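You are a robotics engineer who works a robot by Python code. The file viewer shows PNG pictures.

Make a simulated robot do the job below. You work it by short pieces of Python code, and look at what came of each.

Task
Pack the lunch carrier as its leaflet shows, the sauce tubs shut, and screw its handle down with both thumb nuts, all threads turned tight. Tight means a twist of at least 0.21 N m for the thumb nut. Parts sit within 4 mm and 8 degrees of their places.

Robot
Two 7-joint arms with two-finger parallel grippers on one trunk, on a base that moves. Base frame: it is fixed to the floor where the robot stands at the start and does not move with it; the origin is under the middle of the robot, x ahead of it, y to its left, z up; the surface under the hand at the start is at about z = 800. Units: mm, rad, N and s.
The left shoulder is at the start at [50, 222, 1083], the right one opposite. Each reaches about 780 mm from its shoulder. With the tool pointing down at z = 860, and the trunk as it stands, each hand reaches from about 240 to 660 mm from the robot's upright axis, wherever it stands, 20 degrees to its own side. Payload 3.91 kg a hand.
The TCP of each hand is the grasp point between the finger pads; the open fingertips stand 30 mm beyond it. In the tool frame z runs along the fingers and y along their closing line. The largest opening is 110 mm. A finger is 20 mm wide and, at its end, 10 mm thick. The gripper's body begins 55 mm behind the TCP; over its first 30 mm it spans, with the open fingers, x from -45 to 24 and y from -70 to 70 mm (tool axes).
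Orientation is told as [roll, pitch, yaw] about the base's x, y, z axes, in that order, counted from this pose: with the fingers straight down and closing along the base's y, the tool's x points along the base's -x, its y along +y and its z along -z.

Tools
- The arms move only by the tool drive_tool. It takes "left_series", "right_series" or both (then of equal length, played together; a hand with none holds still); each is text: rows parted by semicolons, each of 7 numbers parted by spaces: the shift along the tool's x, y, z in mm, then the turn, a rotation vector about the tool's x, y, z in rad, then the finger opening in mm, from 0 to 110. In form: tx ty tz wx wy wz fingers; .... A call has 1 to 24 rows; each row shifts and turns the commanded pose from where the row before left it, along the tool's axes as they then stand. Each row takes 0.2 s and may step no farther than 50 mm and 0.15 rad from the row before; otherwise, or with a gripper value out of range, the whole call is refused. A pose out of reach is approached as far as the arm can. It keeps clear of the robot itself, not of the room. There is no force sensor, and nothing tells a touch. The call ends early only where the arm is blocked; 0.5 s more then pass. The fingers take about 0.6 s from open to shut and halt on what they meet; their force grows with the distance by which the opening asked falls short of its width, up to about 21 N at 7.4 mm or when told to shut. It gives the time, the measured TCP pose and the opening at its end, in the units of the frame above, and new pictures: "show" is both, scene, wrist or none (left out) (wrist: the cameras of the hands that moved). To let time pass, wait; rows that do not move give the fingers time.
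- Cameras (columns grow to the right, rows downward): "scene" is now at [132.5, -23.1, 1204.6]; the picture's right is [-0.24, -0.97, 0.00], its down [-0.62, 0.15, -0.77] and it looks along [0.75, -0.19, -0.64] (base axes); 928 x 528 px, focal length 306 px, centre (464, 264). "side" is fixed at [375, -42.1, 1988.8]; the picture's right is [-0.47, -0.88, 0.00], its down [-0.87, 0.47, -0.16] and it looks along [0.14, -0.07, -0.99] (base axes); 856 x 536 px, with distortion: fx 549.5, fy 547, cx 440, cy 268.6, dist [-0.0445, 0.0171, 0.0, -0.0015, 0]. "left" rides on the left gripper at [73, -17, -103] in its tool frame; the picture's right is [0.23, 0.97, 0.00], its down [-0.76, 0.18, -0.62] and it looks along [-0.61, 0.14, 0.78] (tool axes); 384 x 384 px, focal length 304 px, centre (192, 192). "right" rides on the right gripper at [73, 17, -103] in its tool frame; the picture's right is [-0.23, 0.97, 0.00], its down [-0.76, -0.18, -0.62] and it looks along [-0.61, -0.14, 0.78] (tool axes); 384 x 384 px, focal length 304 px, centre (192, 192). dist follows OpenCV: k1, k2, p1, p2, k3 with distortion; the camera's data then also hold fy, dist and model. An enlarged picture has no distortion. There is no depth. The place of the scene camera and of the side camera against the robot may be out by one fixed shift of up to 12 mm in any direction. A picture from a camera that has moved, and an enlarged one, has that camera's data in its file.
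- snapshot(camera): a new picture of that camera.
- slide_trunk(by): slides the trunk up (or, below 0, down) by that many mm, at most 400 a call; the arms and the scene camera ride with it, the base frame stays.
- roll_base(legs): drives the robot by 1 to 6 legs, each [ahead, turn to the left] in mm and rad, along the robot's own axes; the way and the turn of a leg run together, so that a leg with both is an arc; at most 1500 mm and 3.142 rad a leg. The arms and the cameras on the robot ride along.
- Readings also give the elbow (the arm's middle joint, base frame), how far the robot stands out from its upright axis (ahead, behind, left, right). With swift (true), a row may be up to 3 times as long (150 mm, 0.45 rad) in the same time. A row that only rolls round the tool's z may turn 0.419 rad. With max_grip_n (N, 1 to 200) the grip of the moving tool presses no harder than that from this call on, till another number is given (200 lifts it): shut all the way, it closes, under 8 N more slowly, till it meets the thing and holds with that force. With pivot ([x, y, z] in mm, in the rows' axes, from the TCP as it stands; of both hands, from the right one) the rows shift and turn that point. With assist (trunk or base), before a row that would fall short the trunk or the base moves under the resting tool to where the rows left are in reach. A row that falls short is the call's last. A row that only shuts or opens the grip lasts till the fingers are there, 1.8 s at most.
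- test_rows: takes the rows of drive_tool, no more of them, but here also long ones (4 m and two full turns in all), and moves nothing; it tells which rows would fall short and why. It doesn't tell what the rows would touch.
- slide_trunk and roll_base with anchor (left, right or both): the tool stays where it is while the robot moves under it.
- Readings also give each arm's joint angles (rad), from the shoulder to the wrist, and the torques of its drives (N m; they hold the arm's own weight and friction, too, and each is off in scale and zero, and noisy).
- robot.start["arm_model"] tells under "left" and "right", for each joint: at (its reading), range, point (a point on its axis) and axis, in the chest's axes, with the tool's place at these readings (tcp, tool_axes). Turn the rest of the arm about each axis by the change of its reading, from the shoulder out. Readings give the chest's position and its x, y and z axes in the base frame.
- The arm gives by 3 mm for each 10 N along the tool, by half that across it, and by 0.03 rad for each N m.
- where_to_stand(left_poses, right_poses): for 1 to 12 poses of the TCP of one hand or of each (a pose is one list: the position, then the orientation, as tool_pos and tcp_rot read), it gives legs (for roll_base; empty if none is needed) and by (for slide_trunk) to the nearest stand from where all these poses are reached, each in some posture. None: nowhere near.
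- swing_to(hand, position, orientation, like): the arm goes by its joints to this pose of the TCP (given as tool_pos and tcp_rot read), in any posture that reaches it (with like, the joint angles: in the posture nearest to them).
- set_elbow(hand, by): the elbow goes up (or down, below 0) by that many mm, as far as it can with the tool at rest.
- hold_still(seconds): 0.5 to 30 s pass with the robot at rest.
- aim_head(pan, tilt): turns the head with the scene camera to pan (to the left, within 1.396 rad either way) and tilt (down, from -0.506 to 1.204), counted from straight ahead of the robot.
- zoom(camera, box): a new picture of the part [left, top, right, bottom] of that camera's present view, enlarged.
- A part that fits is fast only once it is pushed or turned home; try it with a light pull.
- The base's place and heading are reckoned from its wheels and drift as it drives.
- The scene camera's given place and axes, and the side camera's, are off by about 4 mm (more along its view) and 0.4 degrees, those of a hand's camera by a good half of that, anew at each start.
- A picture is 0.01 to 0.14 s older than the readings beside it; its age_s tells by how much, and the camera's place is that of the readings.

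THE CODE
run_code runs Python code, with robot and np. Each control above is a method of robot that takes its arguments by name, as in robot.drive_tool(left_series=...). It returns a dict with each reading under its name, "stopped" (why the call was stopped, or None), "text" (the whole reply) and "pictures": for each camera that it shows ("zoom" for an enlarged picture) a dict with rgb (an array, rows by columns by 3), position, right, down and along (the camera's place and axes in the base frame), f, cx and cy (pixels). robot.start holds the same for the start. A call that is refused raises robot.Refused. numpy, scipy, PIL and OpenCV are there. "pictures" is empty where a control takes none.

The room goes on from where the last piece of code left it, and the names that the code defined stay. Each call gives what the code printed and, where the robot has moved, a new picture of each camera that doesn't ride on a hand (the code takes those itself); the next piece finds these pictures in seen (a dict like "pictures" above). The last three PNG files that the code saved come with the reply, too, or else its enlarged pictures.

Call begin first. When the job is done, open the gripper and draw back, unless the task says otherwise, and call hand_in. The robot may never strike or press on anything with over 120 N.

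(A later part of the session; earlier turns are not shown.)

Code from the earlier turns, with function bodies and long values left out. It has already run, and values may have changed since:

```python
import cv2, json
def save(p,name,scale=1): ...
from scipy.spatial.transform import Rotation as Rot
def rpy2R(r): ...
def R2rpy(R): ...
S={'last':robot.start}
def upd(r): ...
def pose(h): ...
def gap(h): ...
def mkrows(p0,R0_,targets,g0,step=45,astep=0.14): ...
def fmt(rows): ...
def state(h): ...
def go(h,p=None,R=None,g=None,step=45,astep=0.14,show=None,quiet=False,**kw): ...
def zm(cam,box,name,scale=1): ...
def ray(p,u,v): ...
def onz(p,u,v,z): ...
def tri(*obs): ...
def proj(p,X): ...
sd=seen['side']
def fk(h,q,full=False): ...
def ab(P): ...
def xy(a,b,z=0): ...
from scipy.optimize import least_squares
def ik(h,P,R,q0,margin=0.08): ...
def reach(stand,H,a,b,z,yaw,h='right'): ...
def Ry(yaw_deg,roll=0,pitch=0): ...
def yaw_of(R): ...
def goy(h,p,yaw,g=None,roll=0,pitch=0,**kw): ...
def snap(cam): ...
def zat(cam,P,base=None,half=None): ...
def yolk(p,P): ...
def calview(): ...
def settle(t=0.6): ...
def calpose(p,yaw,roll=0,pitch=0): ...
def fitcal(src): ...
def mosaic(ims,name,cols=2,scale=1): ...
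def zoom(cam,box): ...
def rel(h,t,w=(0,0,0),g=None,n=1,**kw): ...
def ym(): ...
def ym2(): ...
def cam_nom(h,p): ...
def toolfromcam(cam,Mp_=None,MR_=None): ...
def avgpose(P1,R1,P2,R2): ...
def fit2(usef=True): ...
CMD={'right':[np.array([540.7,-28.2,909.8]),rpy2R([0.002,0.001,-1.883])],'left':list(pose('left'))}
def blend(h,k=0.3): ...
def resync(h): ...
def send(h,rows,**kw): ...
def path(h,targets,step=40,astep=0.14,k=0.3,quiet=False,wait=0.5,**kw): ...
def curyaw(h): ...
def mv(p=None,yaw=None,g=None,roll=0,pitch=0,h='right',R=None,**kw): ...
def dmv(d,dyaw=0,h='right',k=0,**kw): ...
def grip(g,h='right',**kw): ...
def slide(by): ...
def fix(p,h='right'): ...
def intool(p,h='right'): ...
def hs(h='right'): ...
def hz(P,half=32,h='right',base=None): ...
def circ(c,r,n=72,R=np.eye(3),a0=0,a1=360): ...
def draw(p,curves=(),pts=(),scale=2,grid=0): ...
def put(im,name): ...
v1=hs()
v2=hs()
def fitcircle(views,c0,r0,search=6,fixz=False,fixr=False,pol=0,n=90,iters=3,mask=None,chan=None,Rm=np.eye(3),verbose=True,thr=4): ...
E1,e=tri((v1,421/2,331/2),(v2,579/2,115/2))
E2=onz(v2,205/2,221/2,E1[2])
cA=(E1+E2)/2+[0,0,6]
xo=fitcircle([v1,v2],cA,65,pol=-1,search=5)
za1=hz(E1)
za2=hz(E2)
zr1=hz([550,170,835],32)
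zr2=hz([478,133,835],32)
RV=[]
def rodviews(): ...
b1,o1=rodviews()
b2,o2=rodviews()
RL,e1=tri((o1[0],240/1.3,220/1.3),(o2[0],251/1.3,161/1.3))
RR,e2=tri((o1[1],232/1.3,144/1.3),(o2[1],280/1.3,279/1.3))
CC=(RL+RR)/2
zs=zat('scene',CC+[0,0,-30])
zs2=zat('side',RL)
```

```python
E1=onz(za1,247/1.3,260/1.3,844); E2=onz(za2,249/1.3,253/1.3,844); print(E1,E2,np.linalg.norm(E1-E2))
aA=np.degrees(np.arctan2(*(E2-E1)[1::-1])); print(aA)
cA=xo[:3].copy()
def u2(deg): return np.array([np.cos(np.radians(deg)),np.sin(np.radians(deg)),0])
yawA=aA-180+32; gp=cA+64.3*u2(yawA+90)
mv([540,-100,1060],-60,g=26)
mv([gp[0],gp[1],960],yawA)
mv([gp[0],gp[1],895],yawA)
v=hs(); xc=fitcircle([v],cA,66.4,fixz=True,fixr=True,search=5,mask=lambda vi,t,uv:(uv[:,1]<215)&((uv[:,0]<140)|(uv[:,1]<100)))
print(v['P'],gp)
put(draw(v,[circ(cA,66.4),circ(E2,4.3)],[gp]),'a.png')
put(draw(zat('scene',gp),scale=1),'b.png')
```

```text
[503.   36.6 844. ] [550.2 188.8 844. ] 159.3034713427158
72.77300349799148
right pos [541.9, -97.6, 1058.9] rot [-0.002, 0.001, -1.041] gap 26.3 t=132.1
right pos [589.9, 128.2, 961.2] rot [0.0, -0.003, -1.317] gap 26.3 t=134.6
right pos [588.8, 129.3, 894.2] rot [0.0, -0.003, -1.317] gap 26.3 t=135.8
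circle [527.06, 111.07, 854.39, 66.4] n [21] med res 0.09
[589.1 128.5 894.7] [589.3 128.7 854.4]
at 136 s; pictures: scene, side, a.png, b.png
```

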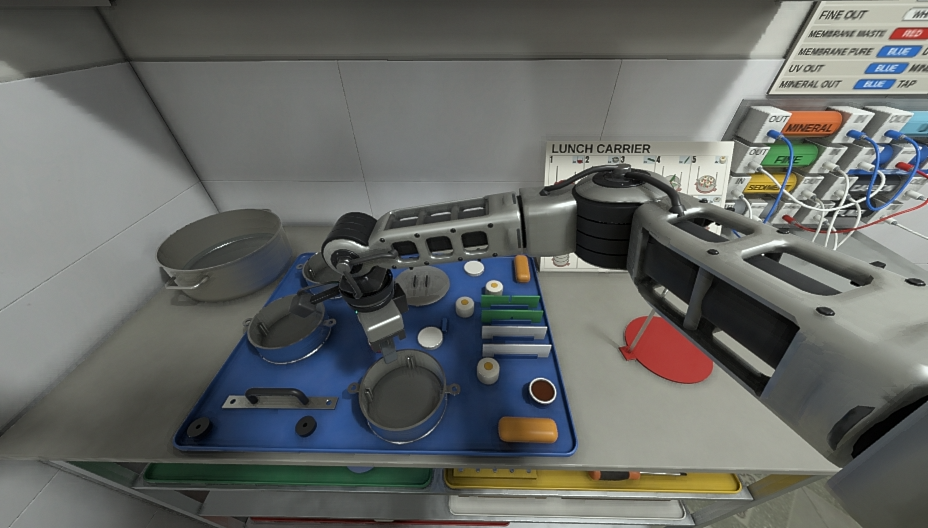

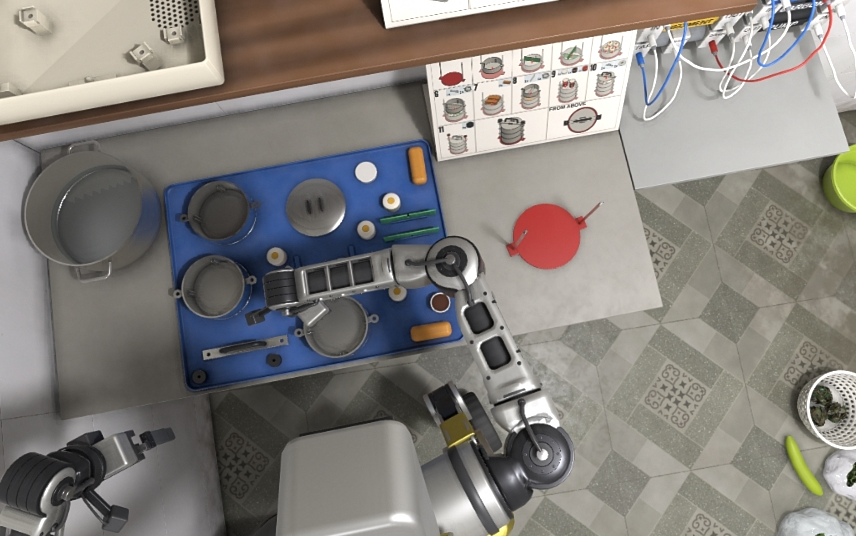

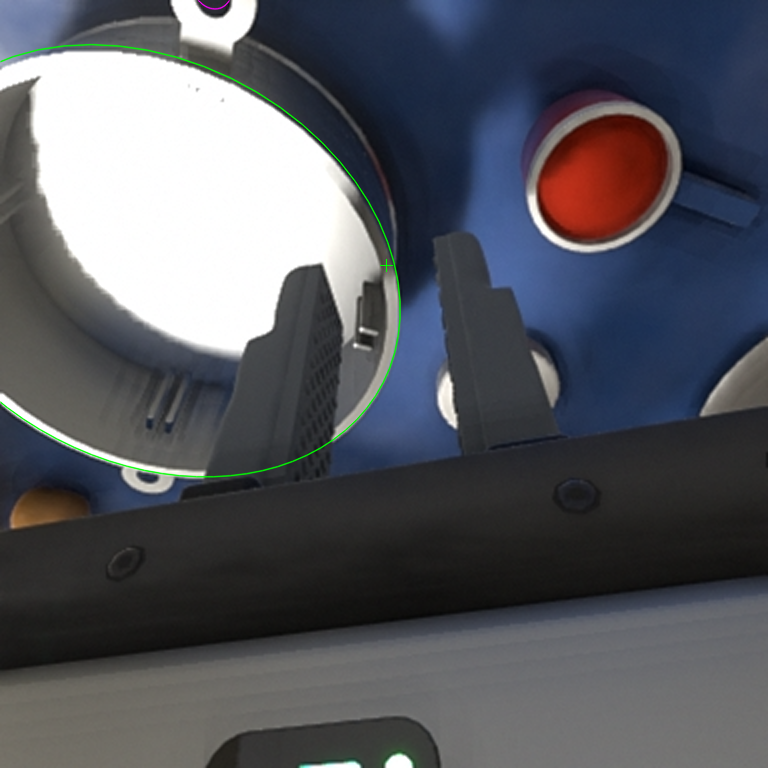

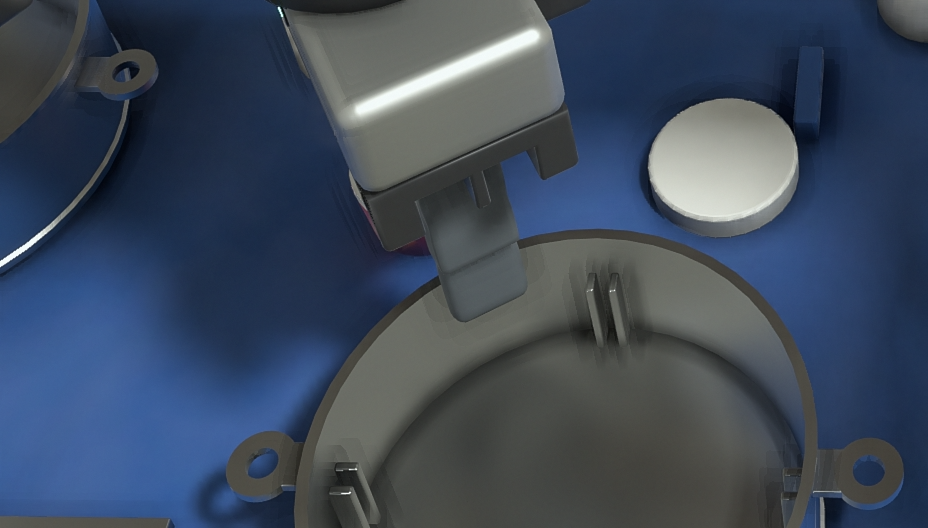

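```python
cA=np.array([527.1,112.0,854.4])
yawA=aA-180+36.5; gp=cA+64.3*u2(yawA+90)
mv([gp[0],gp[1],895],yawA)
mv([gp[0],gp[1],855],yawA,step=20)
grip(12); grip(0)
v0=hs(); e0=hz(E2,32,base=v0); s0_=zat('scene',cA)
dmv([0,0,25],step=10)
v=hs(); e1_=hz(E2+[0,0,25],32,base=v); s1_=zat('scene',cA)
mosaic([draw(v0,scale=1.3),draw(v,scale=1.3),draw(e0,scale=1.3),draw(e1_,scale=1.3)],'a.png'); mosaic([s0_,s1_],'b.png',1)
```

```text
right pos [587.3, 134.3, 895.4] rot [0.002, 0.001, -1.239] gap 26.3 t=136.9
right pos [587.3, 130.3, 855.0] rot [-0.001, 0.0, -1.23] gap 26.3 t=138.4
gap 12.2
gap 4.5
right pos [586.1, 133.4, 880.0] rot [0.004, -0.001, -1.231] gap 4.5 t=142.2
at 142 s; pictures: scene, side, a.png, b.png
```

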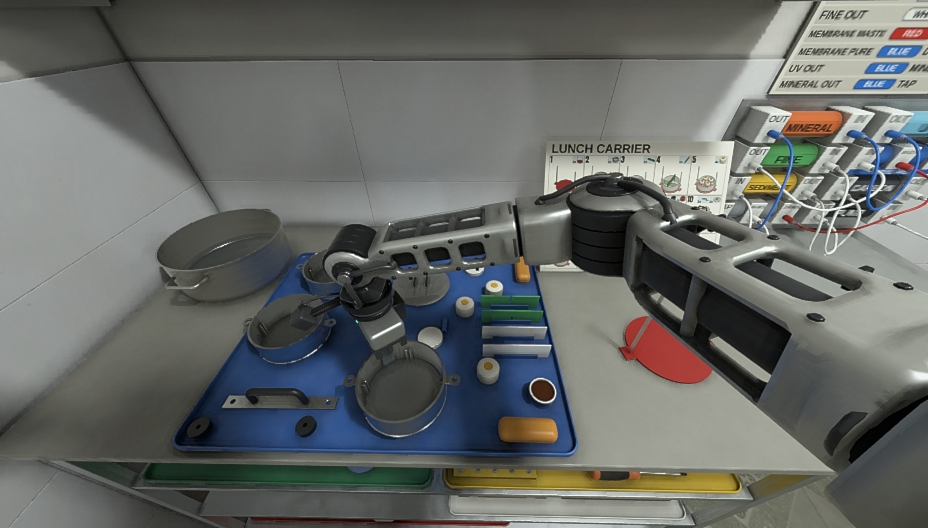

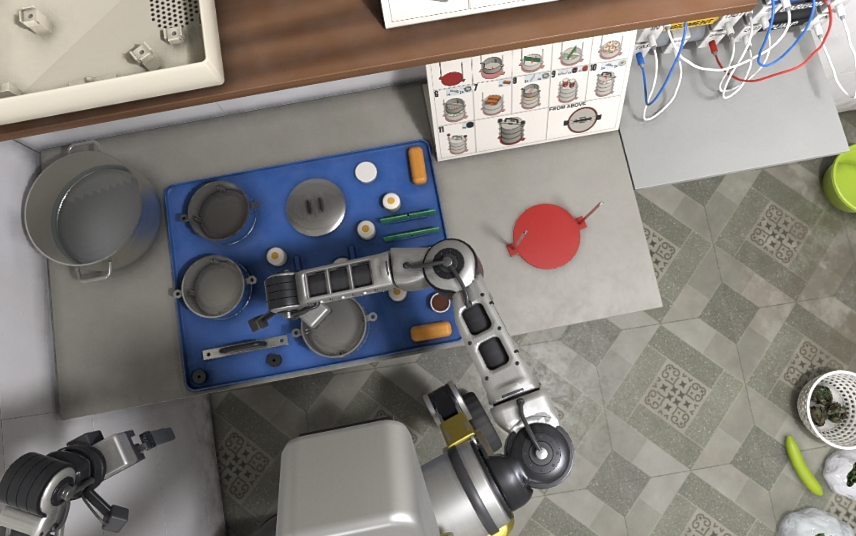

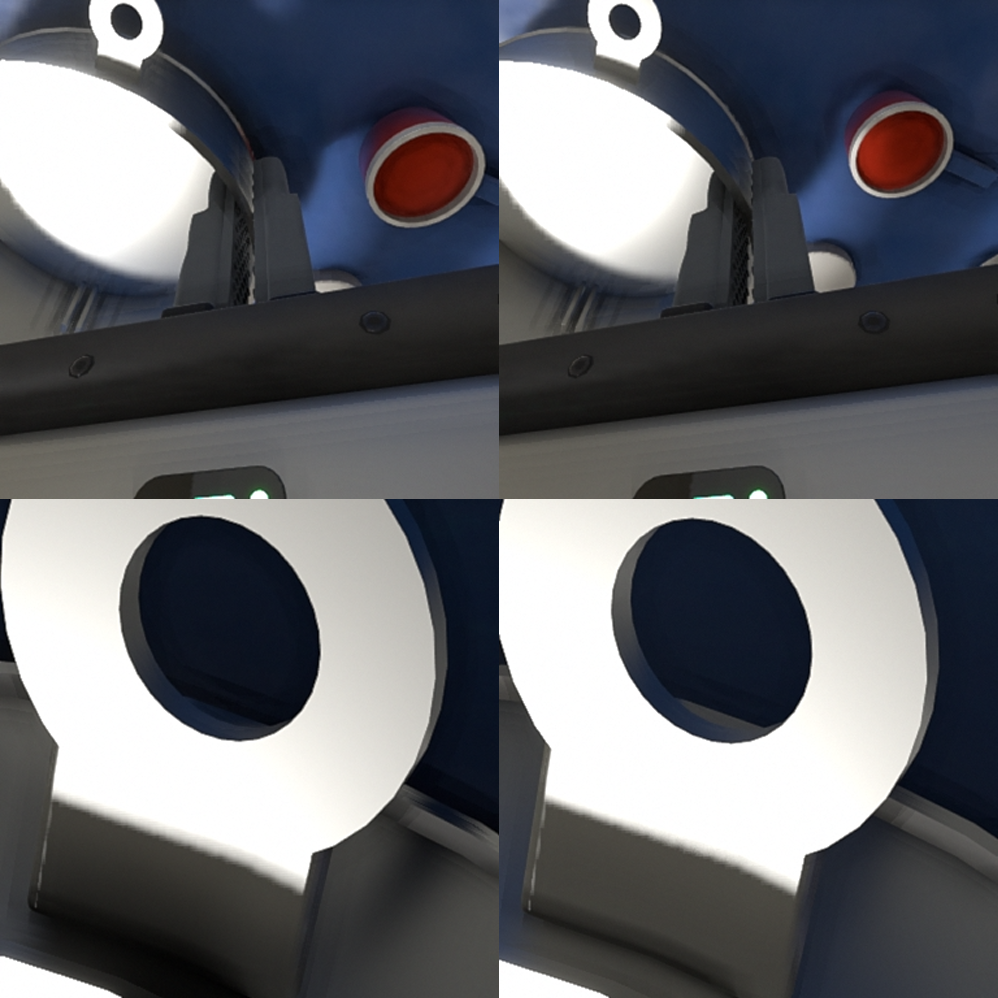

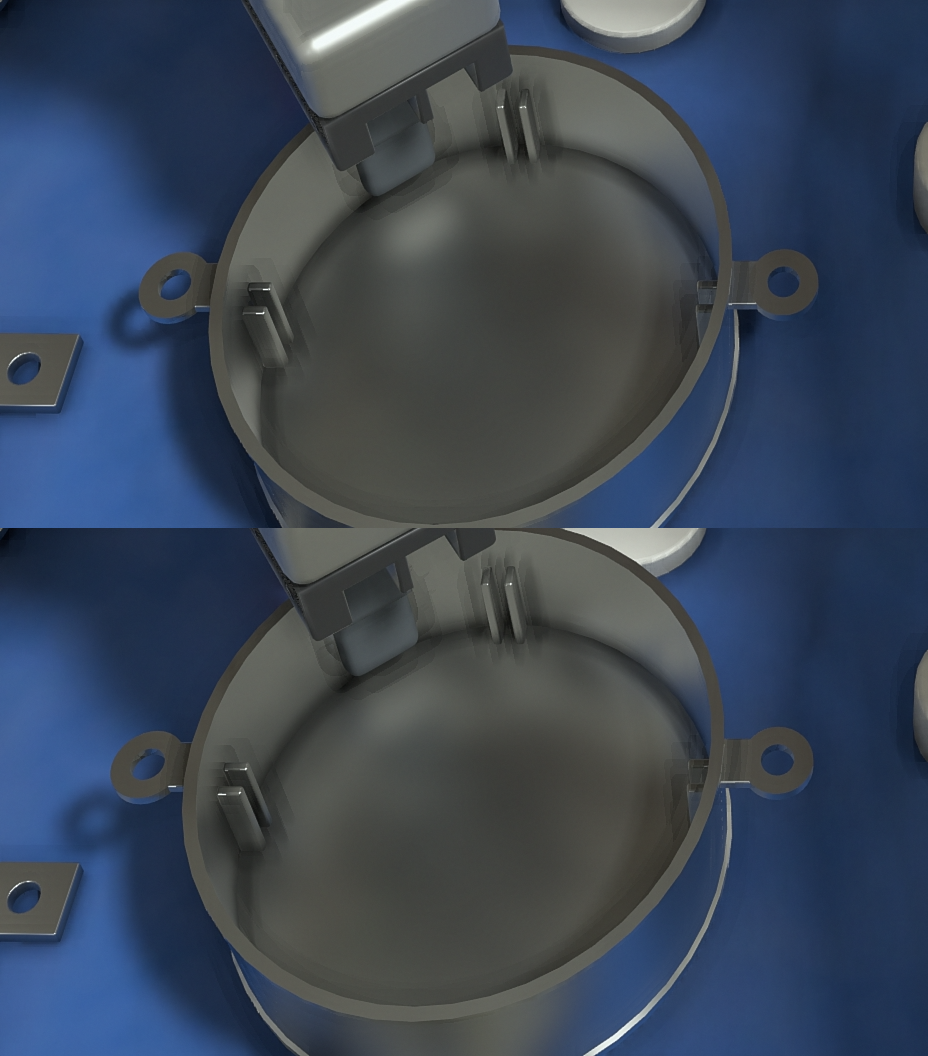

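```python
def earfit(z,zt,uv=None,c0=None):
    t=intool(z)
    if c0 is None: c0=onz(t,*uv,zt)
    x=fitcircle([t],c0,4.3,search=14,fixz=True,pol=1,iters=4); return x
xe=earfit(e1_,11.0,(213/1.3,132/1.3))
eA=xe[:3]; cT=np.array([0,-64.3,11.0]); d=eA-cT; print(np.linalg.norm(d),np.degrees(np.arctan2(d[1],d[0])))
dl=np.degrees(np.arctan2(d[1],d[0]))
AX=np.degrees(np.arctan2(*(RL-RR)[1::-1])); yawC=AX-180+dl
Rt_=Ry(yawC); tgt=RL-Rt_@eA; print(yawC,tgt)
mv([586,133,1070],step=30)
mv([tgt[0],tgt[1],1070],yawC,step=35)
mv(tgt+[0,0,15],yawC,step=20)
ebox=None
v=hs(); e=hz(v['P']+v['R']@eA,32,base=v)
put(draw(e,[circ(e['P']+e['R']@eA,4.3)],[RL]),'a.png')
s1_=zat('scene',CC+[0,0,0]); put(draw(s1_,scale=1),'b.png'); s2_=zat('side',CC); put(draw(s2_,scale=1),'c.png')
```

```text
circle [63.81, -18.24, 11.0, 4.21] n [90] med res 0.13
78.70079892087739 35.822063255754195
-60.82207181408891 [ 547.3 -345.3  989.2]
right pos [587.8, 134.1, 1070.2] rot [0.004, -0.001, -1.231] gap 4.5 t=144.5
right pos [545.4, -345.1, 1068.2] rot [0.0, 0.001, -1.06] gap 4.5 t=148.3
right pos [547.8, -345.7, 1005.0] rot [0.0, 0.001, -1.06] gap 4.5 t=150.1
at 150 s; pictures: scene, side, a.png, b.png, c.png
```

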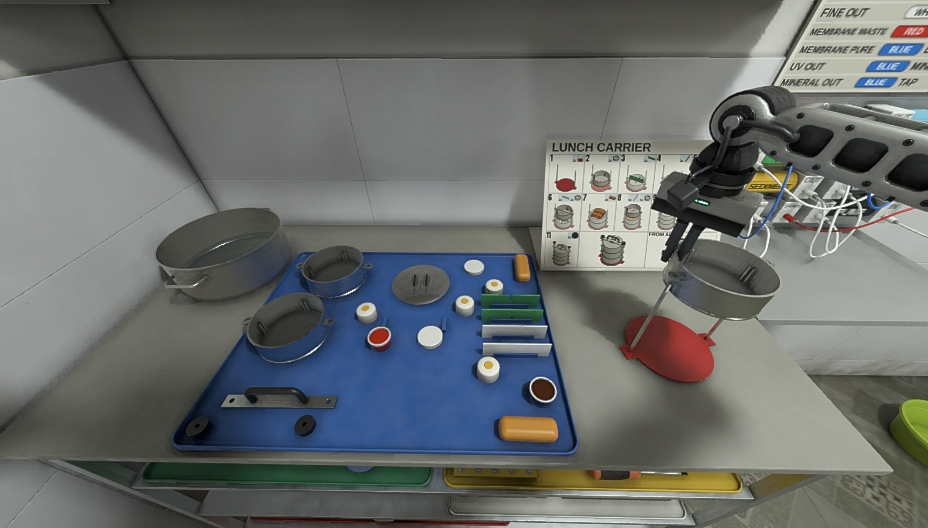

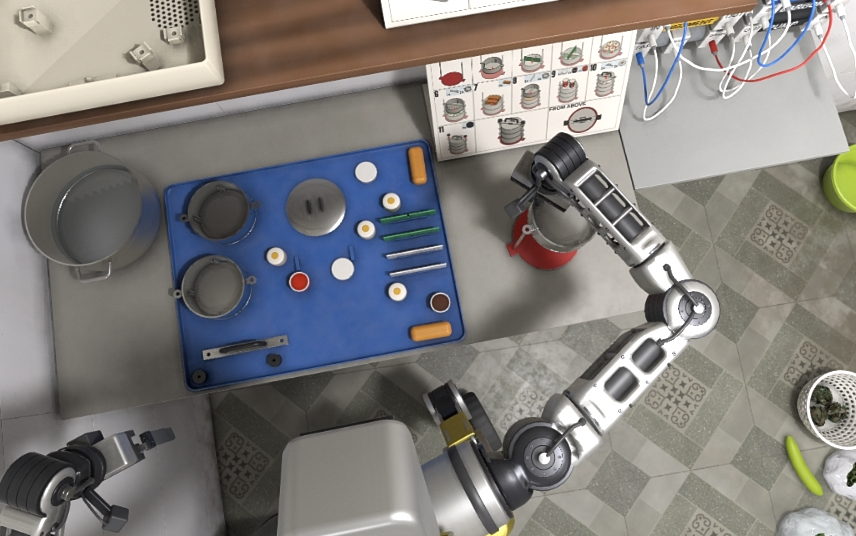

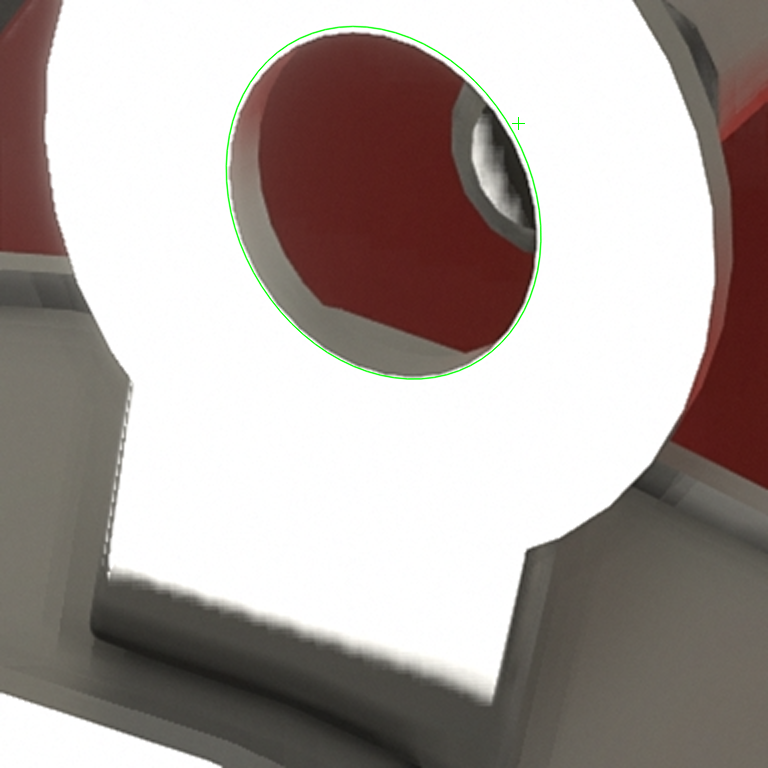

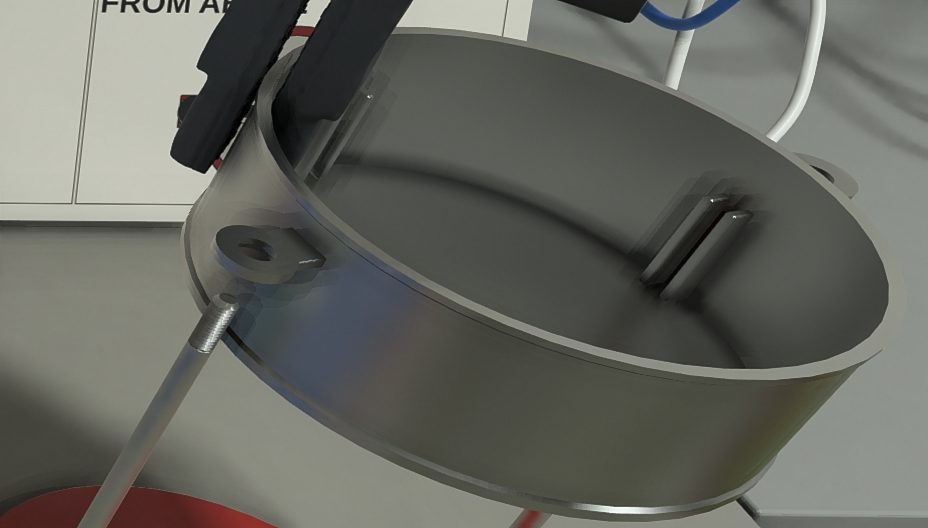

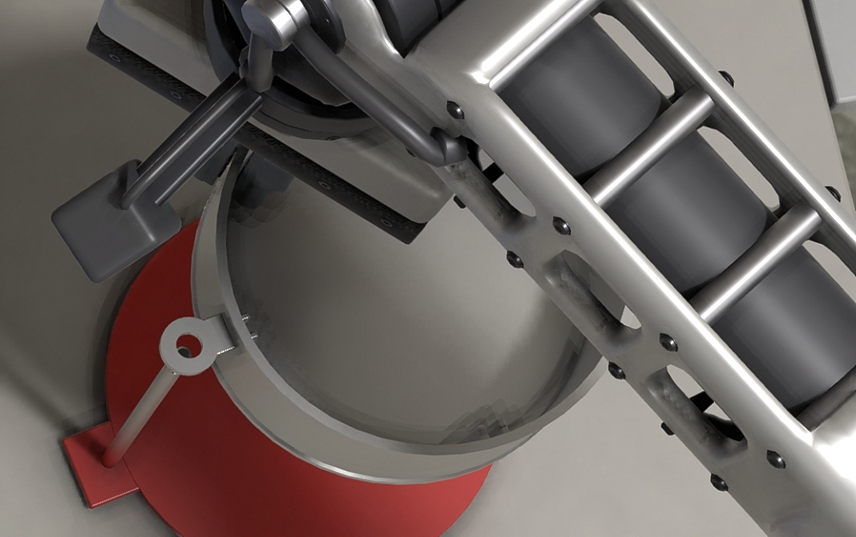

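```python
EGm={'far':np.array([716.4,-110.6,831.6]),'mid':np.array([687.0,-34.4,831.4]),'near':np.array([534.1,-31.3,831.2])}
sb=snap('scene'); obs=[]
for k,P in EGm.items():
    z=zat('scene',P,sb); c=yolk(z,P); print(k,c,proj(z,P)); obs.append((z,c,P))
obs.append((s1_,np.array([228,297.5]),RL))
zs_=zat('scene',[490,-377,830],sb); put(draw(zs_,scale=1),'a.png')
zr=zat('scene',RR+[0,0,15],sb); u,v=proj(zr,RR+[0,0,15])[0]
put(cv2.resize(zr['rgb'][int(v)-70:int(v)+70,int(u)-60:int(u)+120],None,fx=5,fy=5,interpolation=cv2.INTER_CUBIC),'b.png'); print(int(u)-60,int(v)-70)
print([ (o[0]['position'].tolist()) for o in obs])
```

```text
far [479.6 262.6] [[464.1 264. ]]
mid [476.3 263.5] [[463.8 264.1]]
near [475.7 268.4] [[463.8 264.1]]
404 194
[[267.3, 90.5, 1301.3], [267.3, 90.5, 1301.3], [267.3, 90.5, 1301.3], [267.3, 90.5, 1301.3]]
at 150 s; pictures: a.png, b.png
```

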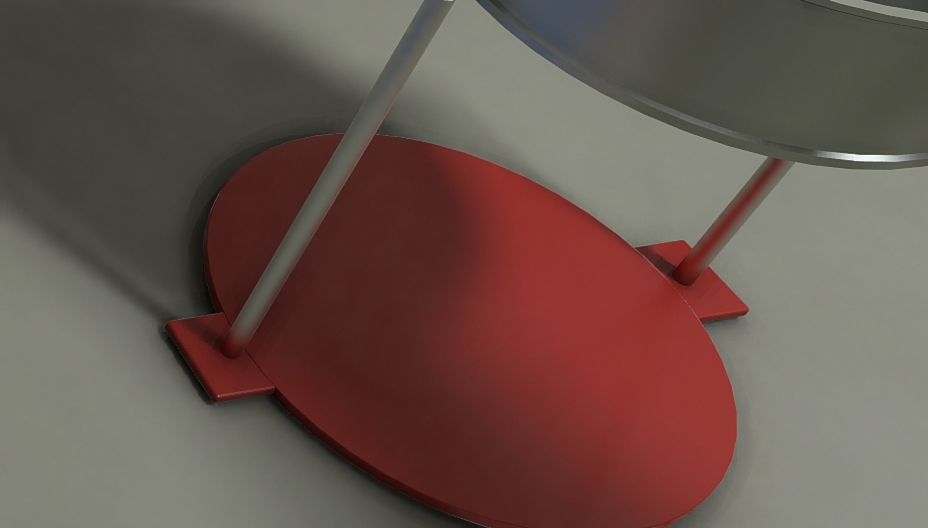

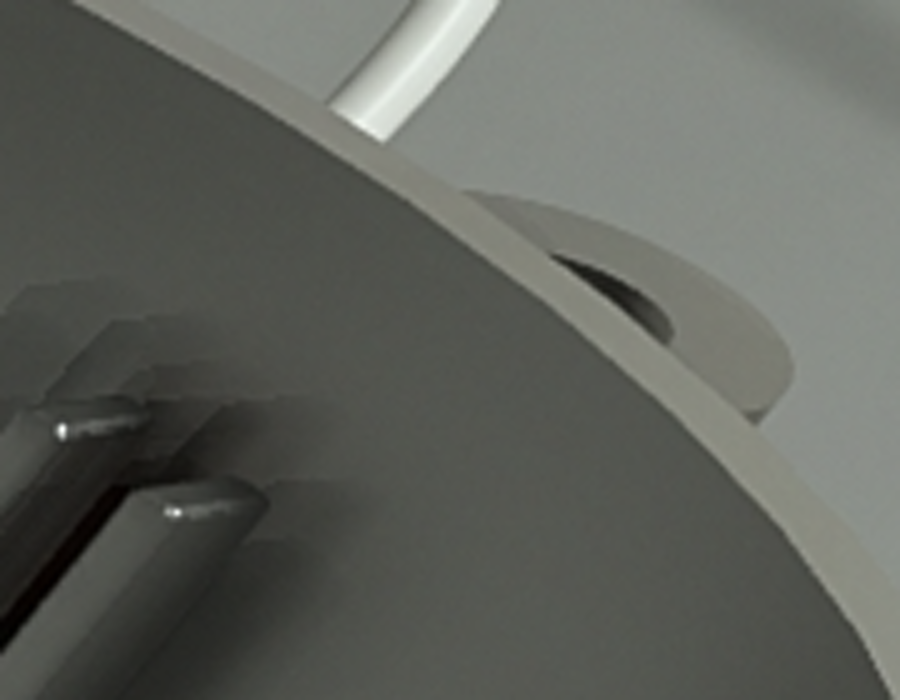

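```python
def adj(p,x):
    """scene picture with a mount correction x=(shift in camera axes, rotvec in camera axes)"""
    Rc=Rot.from_matrix(np.c_[p['right'],p['down'],p['along']]).as_matrix(); q=dict(p)
    q['position']=np.array(p['position'])+Rc@x[:3]; Rc=Rc@Rot.from_rotvec(x[3:6]).as_matrix()
    q.update(right=Rc[:,0],down=Rc[:,1],along=Rc[:,2]); return q
def f(x):
    res=[]
    for z,c,P in obs: res+=list(proj(adj(z,x),P)[0]-c)
    res+=list(proj(adj(zs_,x),[RL[0],RL[1],x[6]])[0]-[231,351])+list(proj(adj(zs_,x),[RR[0],RR[1],x[6]])[0]-[684,279])
    y=x[:6].copy(); y[:3]+=x[7:10]
    res+=list(proj(adj(zs,y),RL)[0]-[284,219])+list(proj(adj(zs,y),RR)[0]-[826,148])
    return np.r_[res,x[:3]/10,x[3:6]/0.007,(x[6]-806)/3,x[7:10]/0.9]
s=least_squares(f,np.r_[np.zeros(6),806,0,0,0]); print(np.round(s.x,4).tolist(),np.round(s.fun,1).tolist())
SX=s.x[:6].copy()
q=adj(zr,SX); q1=adj(s1_,SX)
Pm=e['P']; Rm=e['R']; EAw=Pm+Rm@eA; print('earA by hand',EAw,'by scene',onz(q1,254,249,EAw[2]))
xb_=fitcircle([q],[RR[0],RR[1],EAw[2]],9.3,search=7,fixz=True,fixr=True,mask=lambda vi,t,uv:((uv[:,1]-194)*5<(((uv[:,0]-404)*5-465)*0.78+190)-10))
print(RR, RL)
im=draw(q,[circ(xb_[:3],9.3),circ(xb_[:3],4.2)],scale=5)[194*5:334*5,404*5:584*5]; put(im,'a.png')
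xa_=fitcircle([q1],onz(q1,254,249,EAw[2]),9.3,search=4,fixz=True)
im=draw(q1,[circ(xa_[:3],9.3),circ(xa_[:3],4.2)],[RL],scale=5)[200*5:340*5,170*5:350*5]; put(im,'b.png')
```

```text
[-0.0368, 4.7822, 6.9074, 0.0055, -0.0068, -0.0029, 805.8182, 0.3007, -0.105, -0.0358] [-1.4, 0.2, -0.6, -0.6, 1.1, -1.4, -0.6, 1.0, 0.8, 1.2, 0.3, -0.4, 0.4, 1.1, -0.3, -1.2, -0.0, 0.5, 0.7, 0.8, -1.0, -0.4, -0.1, 0.3, -0.1, -0.0]
earA by hand [ 500.  -298.4  994.2] by scene [ 500.8 -298.4  994.2]
circle [483.07, -457.08, 994.25, 9.3] n [36] med res 0.13
[ 481.9 -455.9  978.2] [ 500.2 -298.4  978.2]
circle [500.28, -299.09, 994.25, 9.11] n [51] med res 0.03
at 150 s; pictures: a.png, b.png
```

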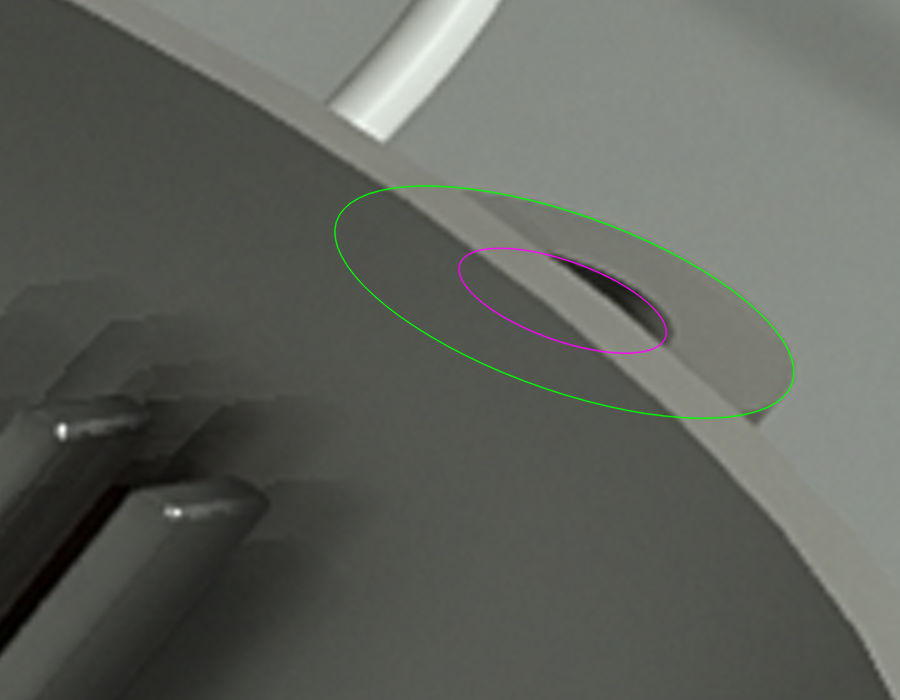

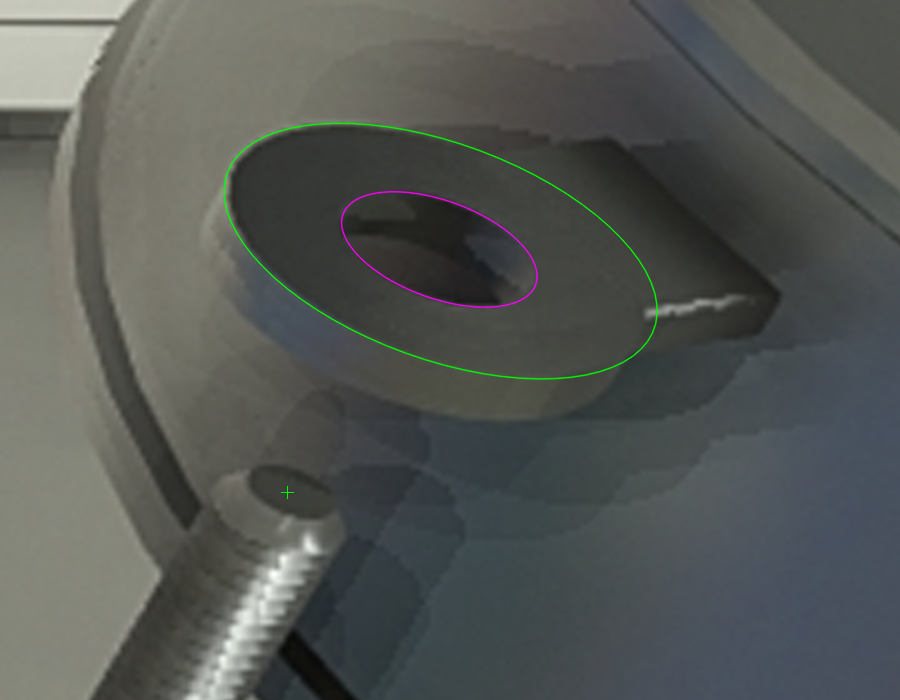

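```python
def rot_about(pt_tool,deg,d=(0,0,0),h='right',**kw):
    p,R=CMD[h]; W=p+R@np.array(pt_tool); R2=Rot.from_euler('z',deg,degrees=True).as_matrix()@R
    return mv(W-R2@np.array(pt_tool)+np.array(d,float),R=R2,h=h,k=0,**kw)
rot_about(eA,-0.3,(0,0,-10),step=10)
def earlook(eA,Rod,name='a.png'):
    v=hs(); e=hz(v['P']+v['R']@eA,32,base=v); W=e['P']+e['R']@eA
    put(draw(e,[circ(W,4.2),circ([W[0],W[1],Rod[2]],2.1)],[Rod]),name); print('ear',W,'rod',Rod); return e
e=earlook(eA,RL)
s1_=adj(zat('scene',CC+[0,0,0]),SX); put(draw(s1_,pts=[RL,RR],scale=1),'b.png')
```

```text
right pos [545.1, -345.7, 995.4] rot [0.001, 0.0, -1.068] gap 4.5 t=151.2
ear [ 498.6 -298.8  984.5] rod [ 500.2 -298.4  978.2]
at 151 s; pictures: scene, side, a.png, b.png
```

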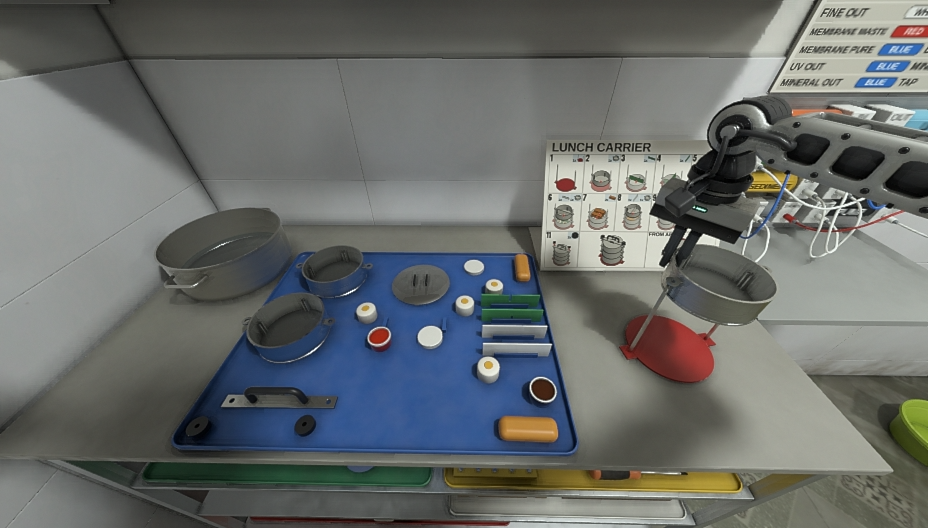

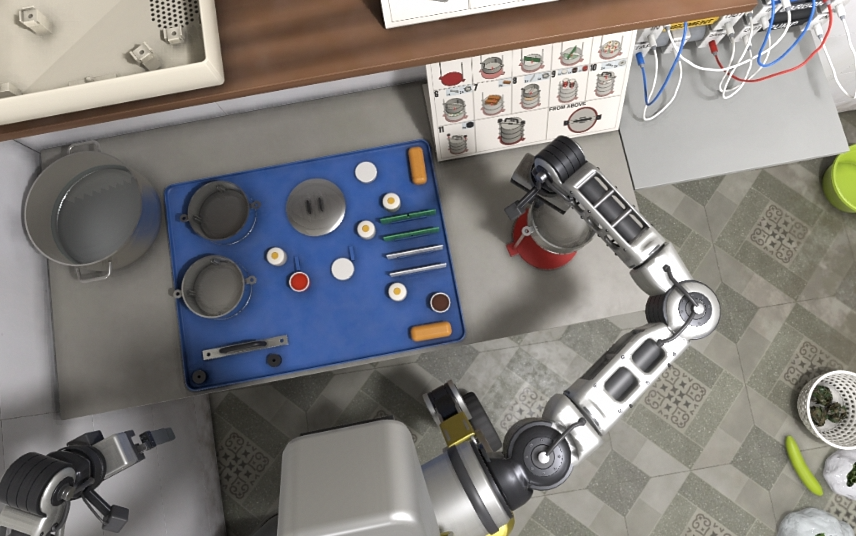

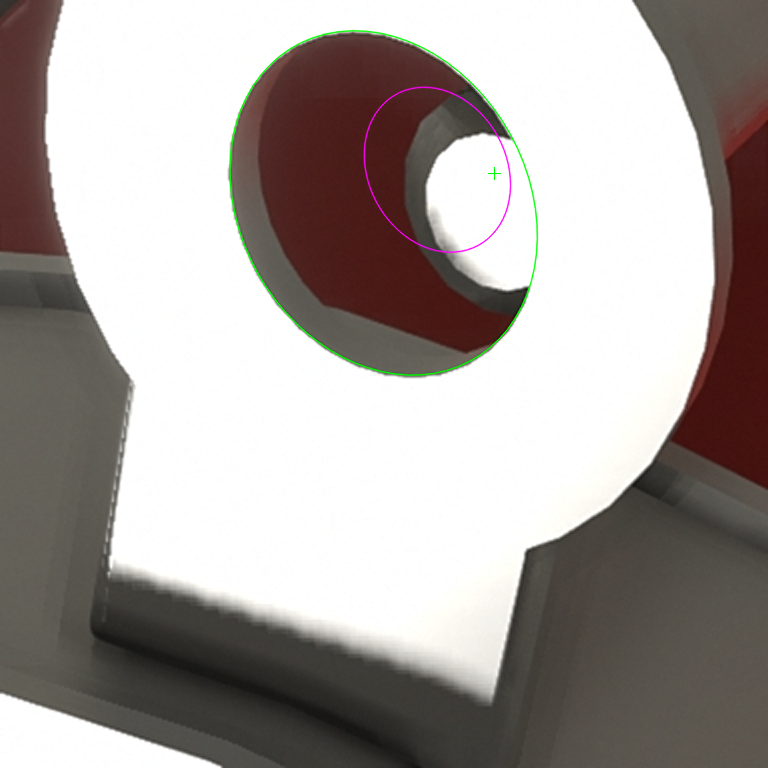

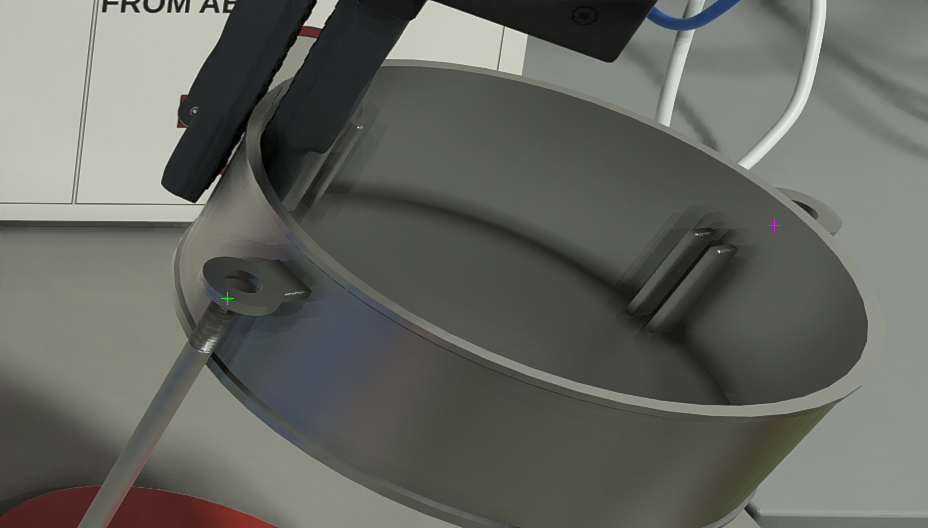

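```python
def rodoff(e,uv,eA,zrod):
    T=onz(e,uv[0]/2,uv[1]/2,zrod); W=e['P']+e['R']@eA; d=T-W; d[2]=0; print('offset',np.round(d,2).tolist()); return d
d=rodoff(e,(497,211),eA,RL[2])
dmv(d); e=earlook(eA,RL)
```

```text
offset [1.78, -0.57, 0.0]
right pos [547.4, -346.9, 995.8] rot [0.003, 0.0, -1.068] gap 4.5 t=152.4
ear [ 500.6 -300.3  984.2] rod [ 500.2 -298.4  978.2]
at 152 s; pictures: scene, side, a.png
```

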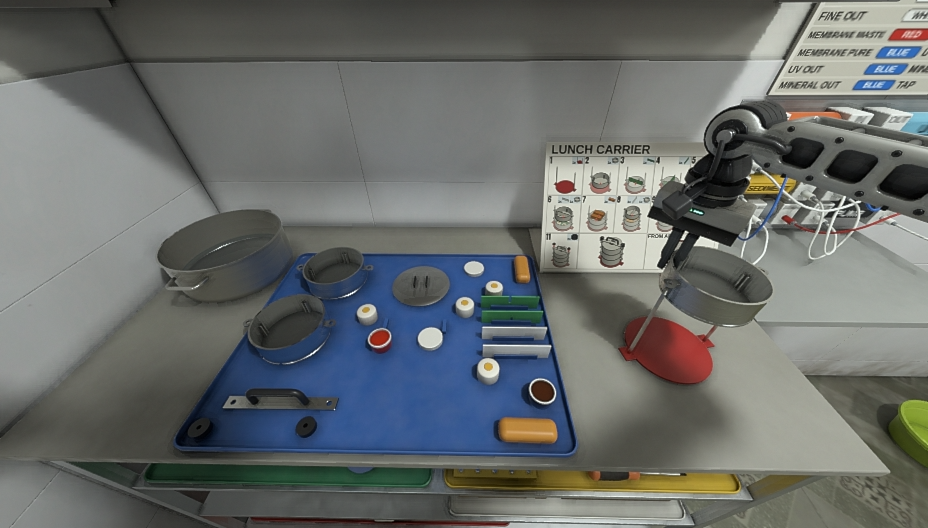

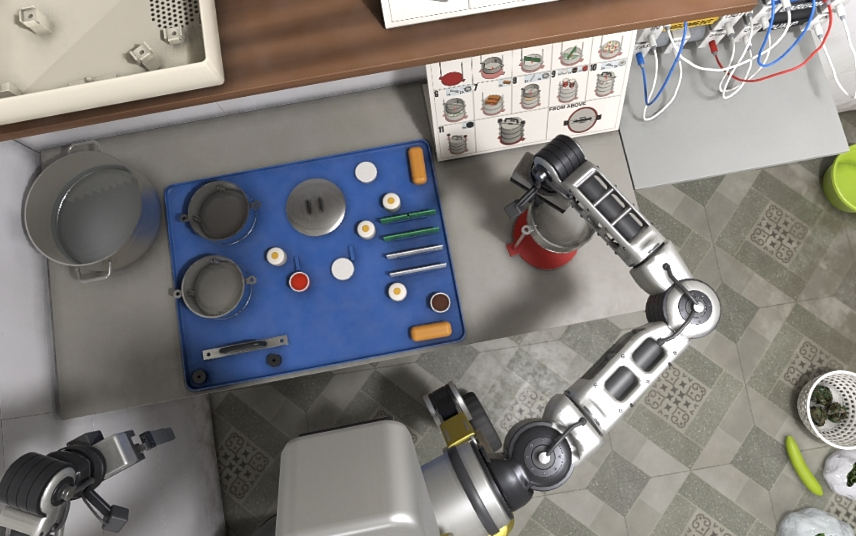

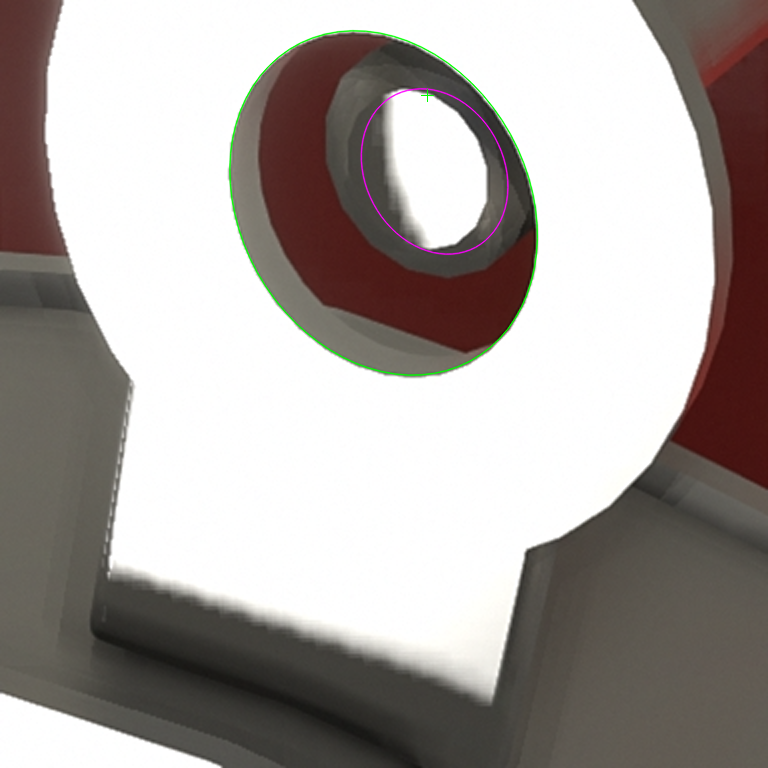

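```python
slide(-11); print(state('right'))
e=earlook(eA,RL)
s1_=adj(zat('scene',CC+[0,0,0]),SX); put(draw(s1_,scale=1),'b.png')
```

```text
right pos [547.5, -347.3, 984.4] rot [0.003, 0.0, -1.068] gap 4.5 t=153.7
ear [ 501.4 -300.9  973.1] rod [ 500.2 -298.4  978.2]
at 154 s; pictures: scene, side, a.png, b.png
```

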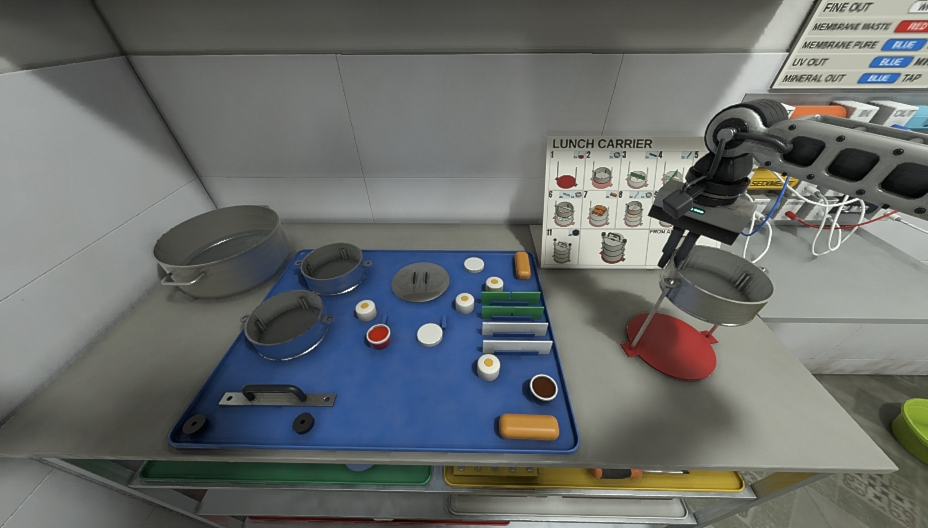

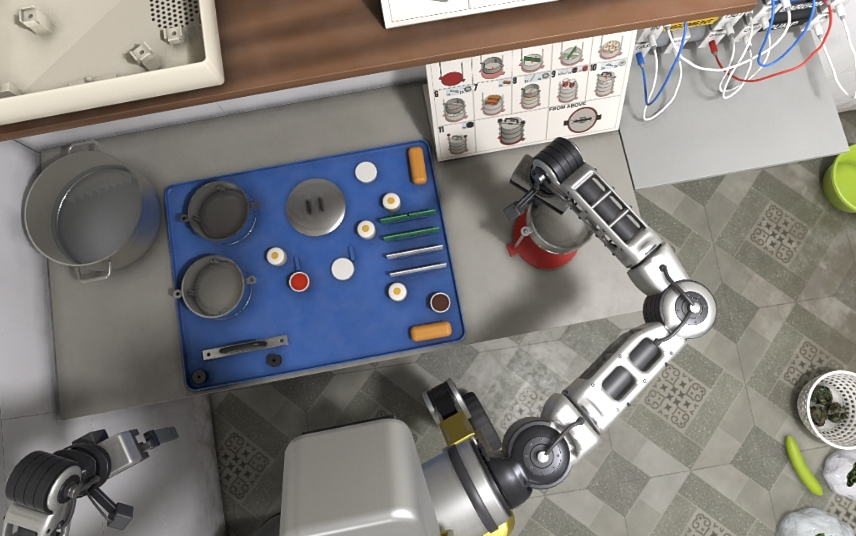

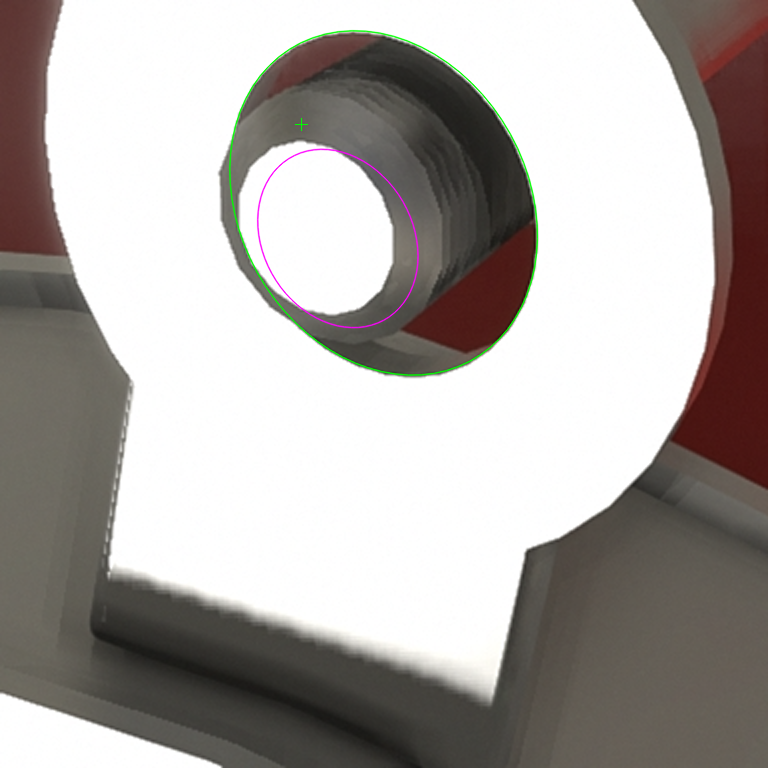

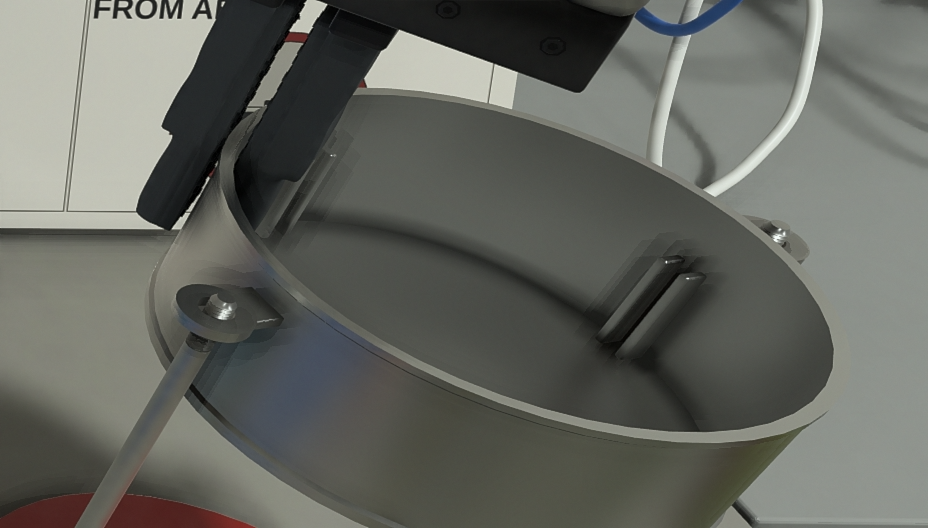

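```python
dmv([-0.3,0,-45],step=8)
ea=earlook(eA,RL)
dmv([0,0,-45],step=8)
v=hs(); eb=hz(v['P']+v['R']@eA,32,base=v)
mosaic([draw(ea,scale=1.3),draw(eb,scale=1.3),draw(v,scale=1.3)],'a.png',3)
s1_=adj(zat('scene',CC+[0,0,-60],half=100),SX); put(draw(s1_,scale=1),'b.png'); put(draw(zat('side',CC),scale=1),'c.png')
```

```text
right pos [548.9, -345.5, 938.0] rot [0.001, 0.0, -1.068] gap 4.5 t=155.8
ear [ 501.9 -299.2  927.3] rod [ 500.2 -298.4  978.2]
right pos [547.0, -346.3, 892.9] rot [0.001, 0.0, -1.068] gap 4.5 t=157.8
at 158 s; pictures: scene, side, a.png, b.png, c.png
```

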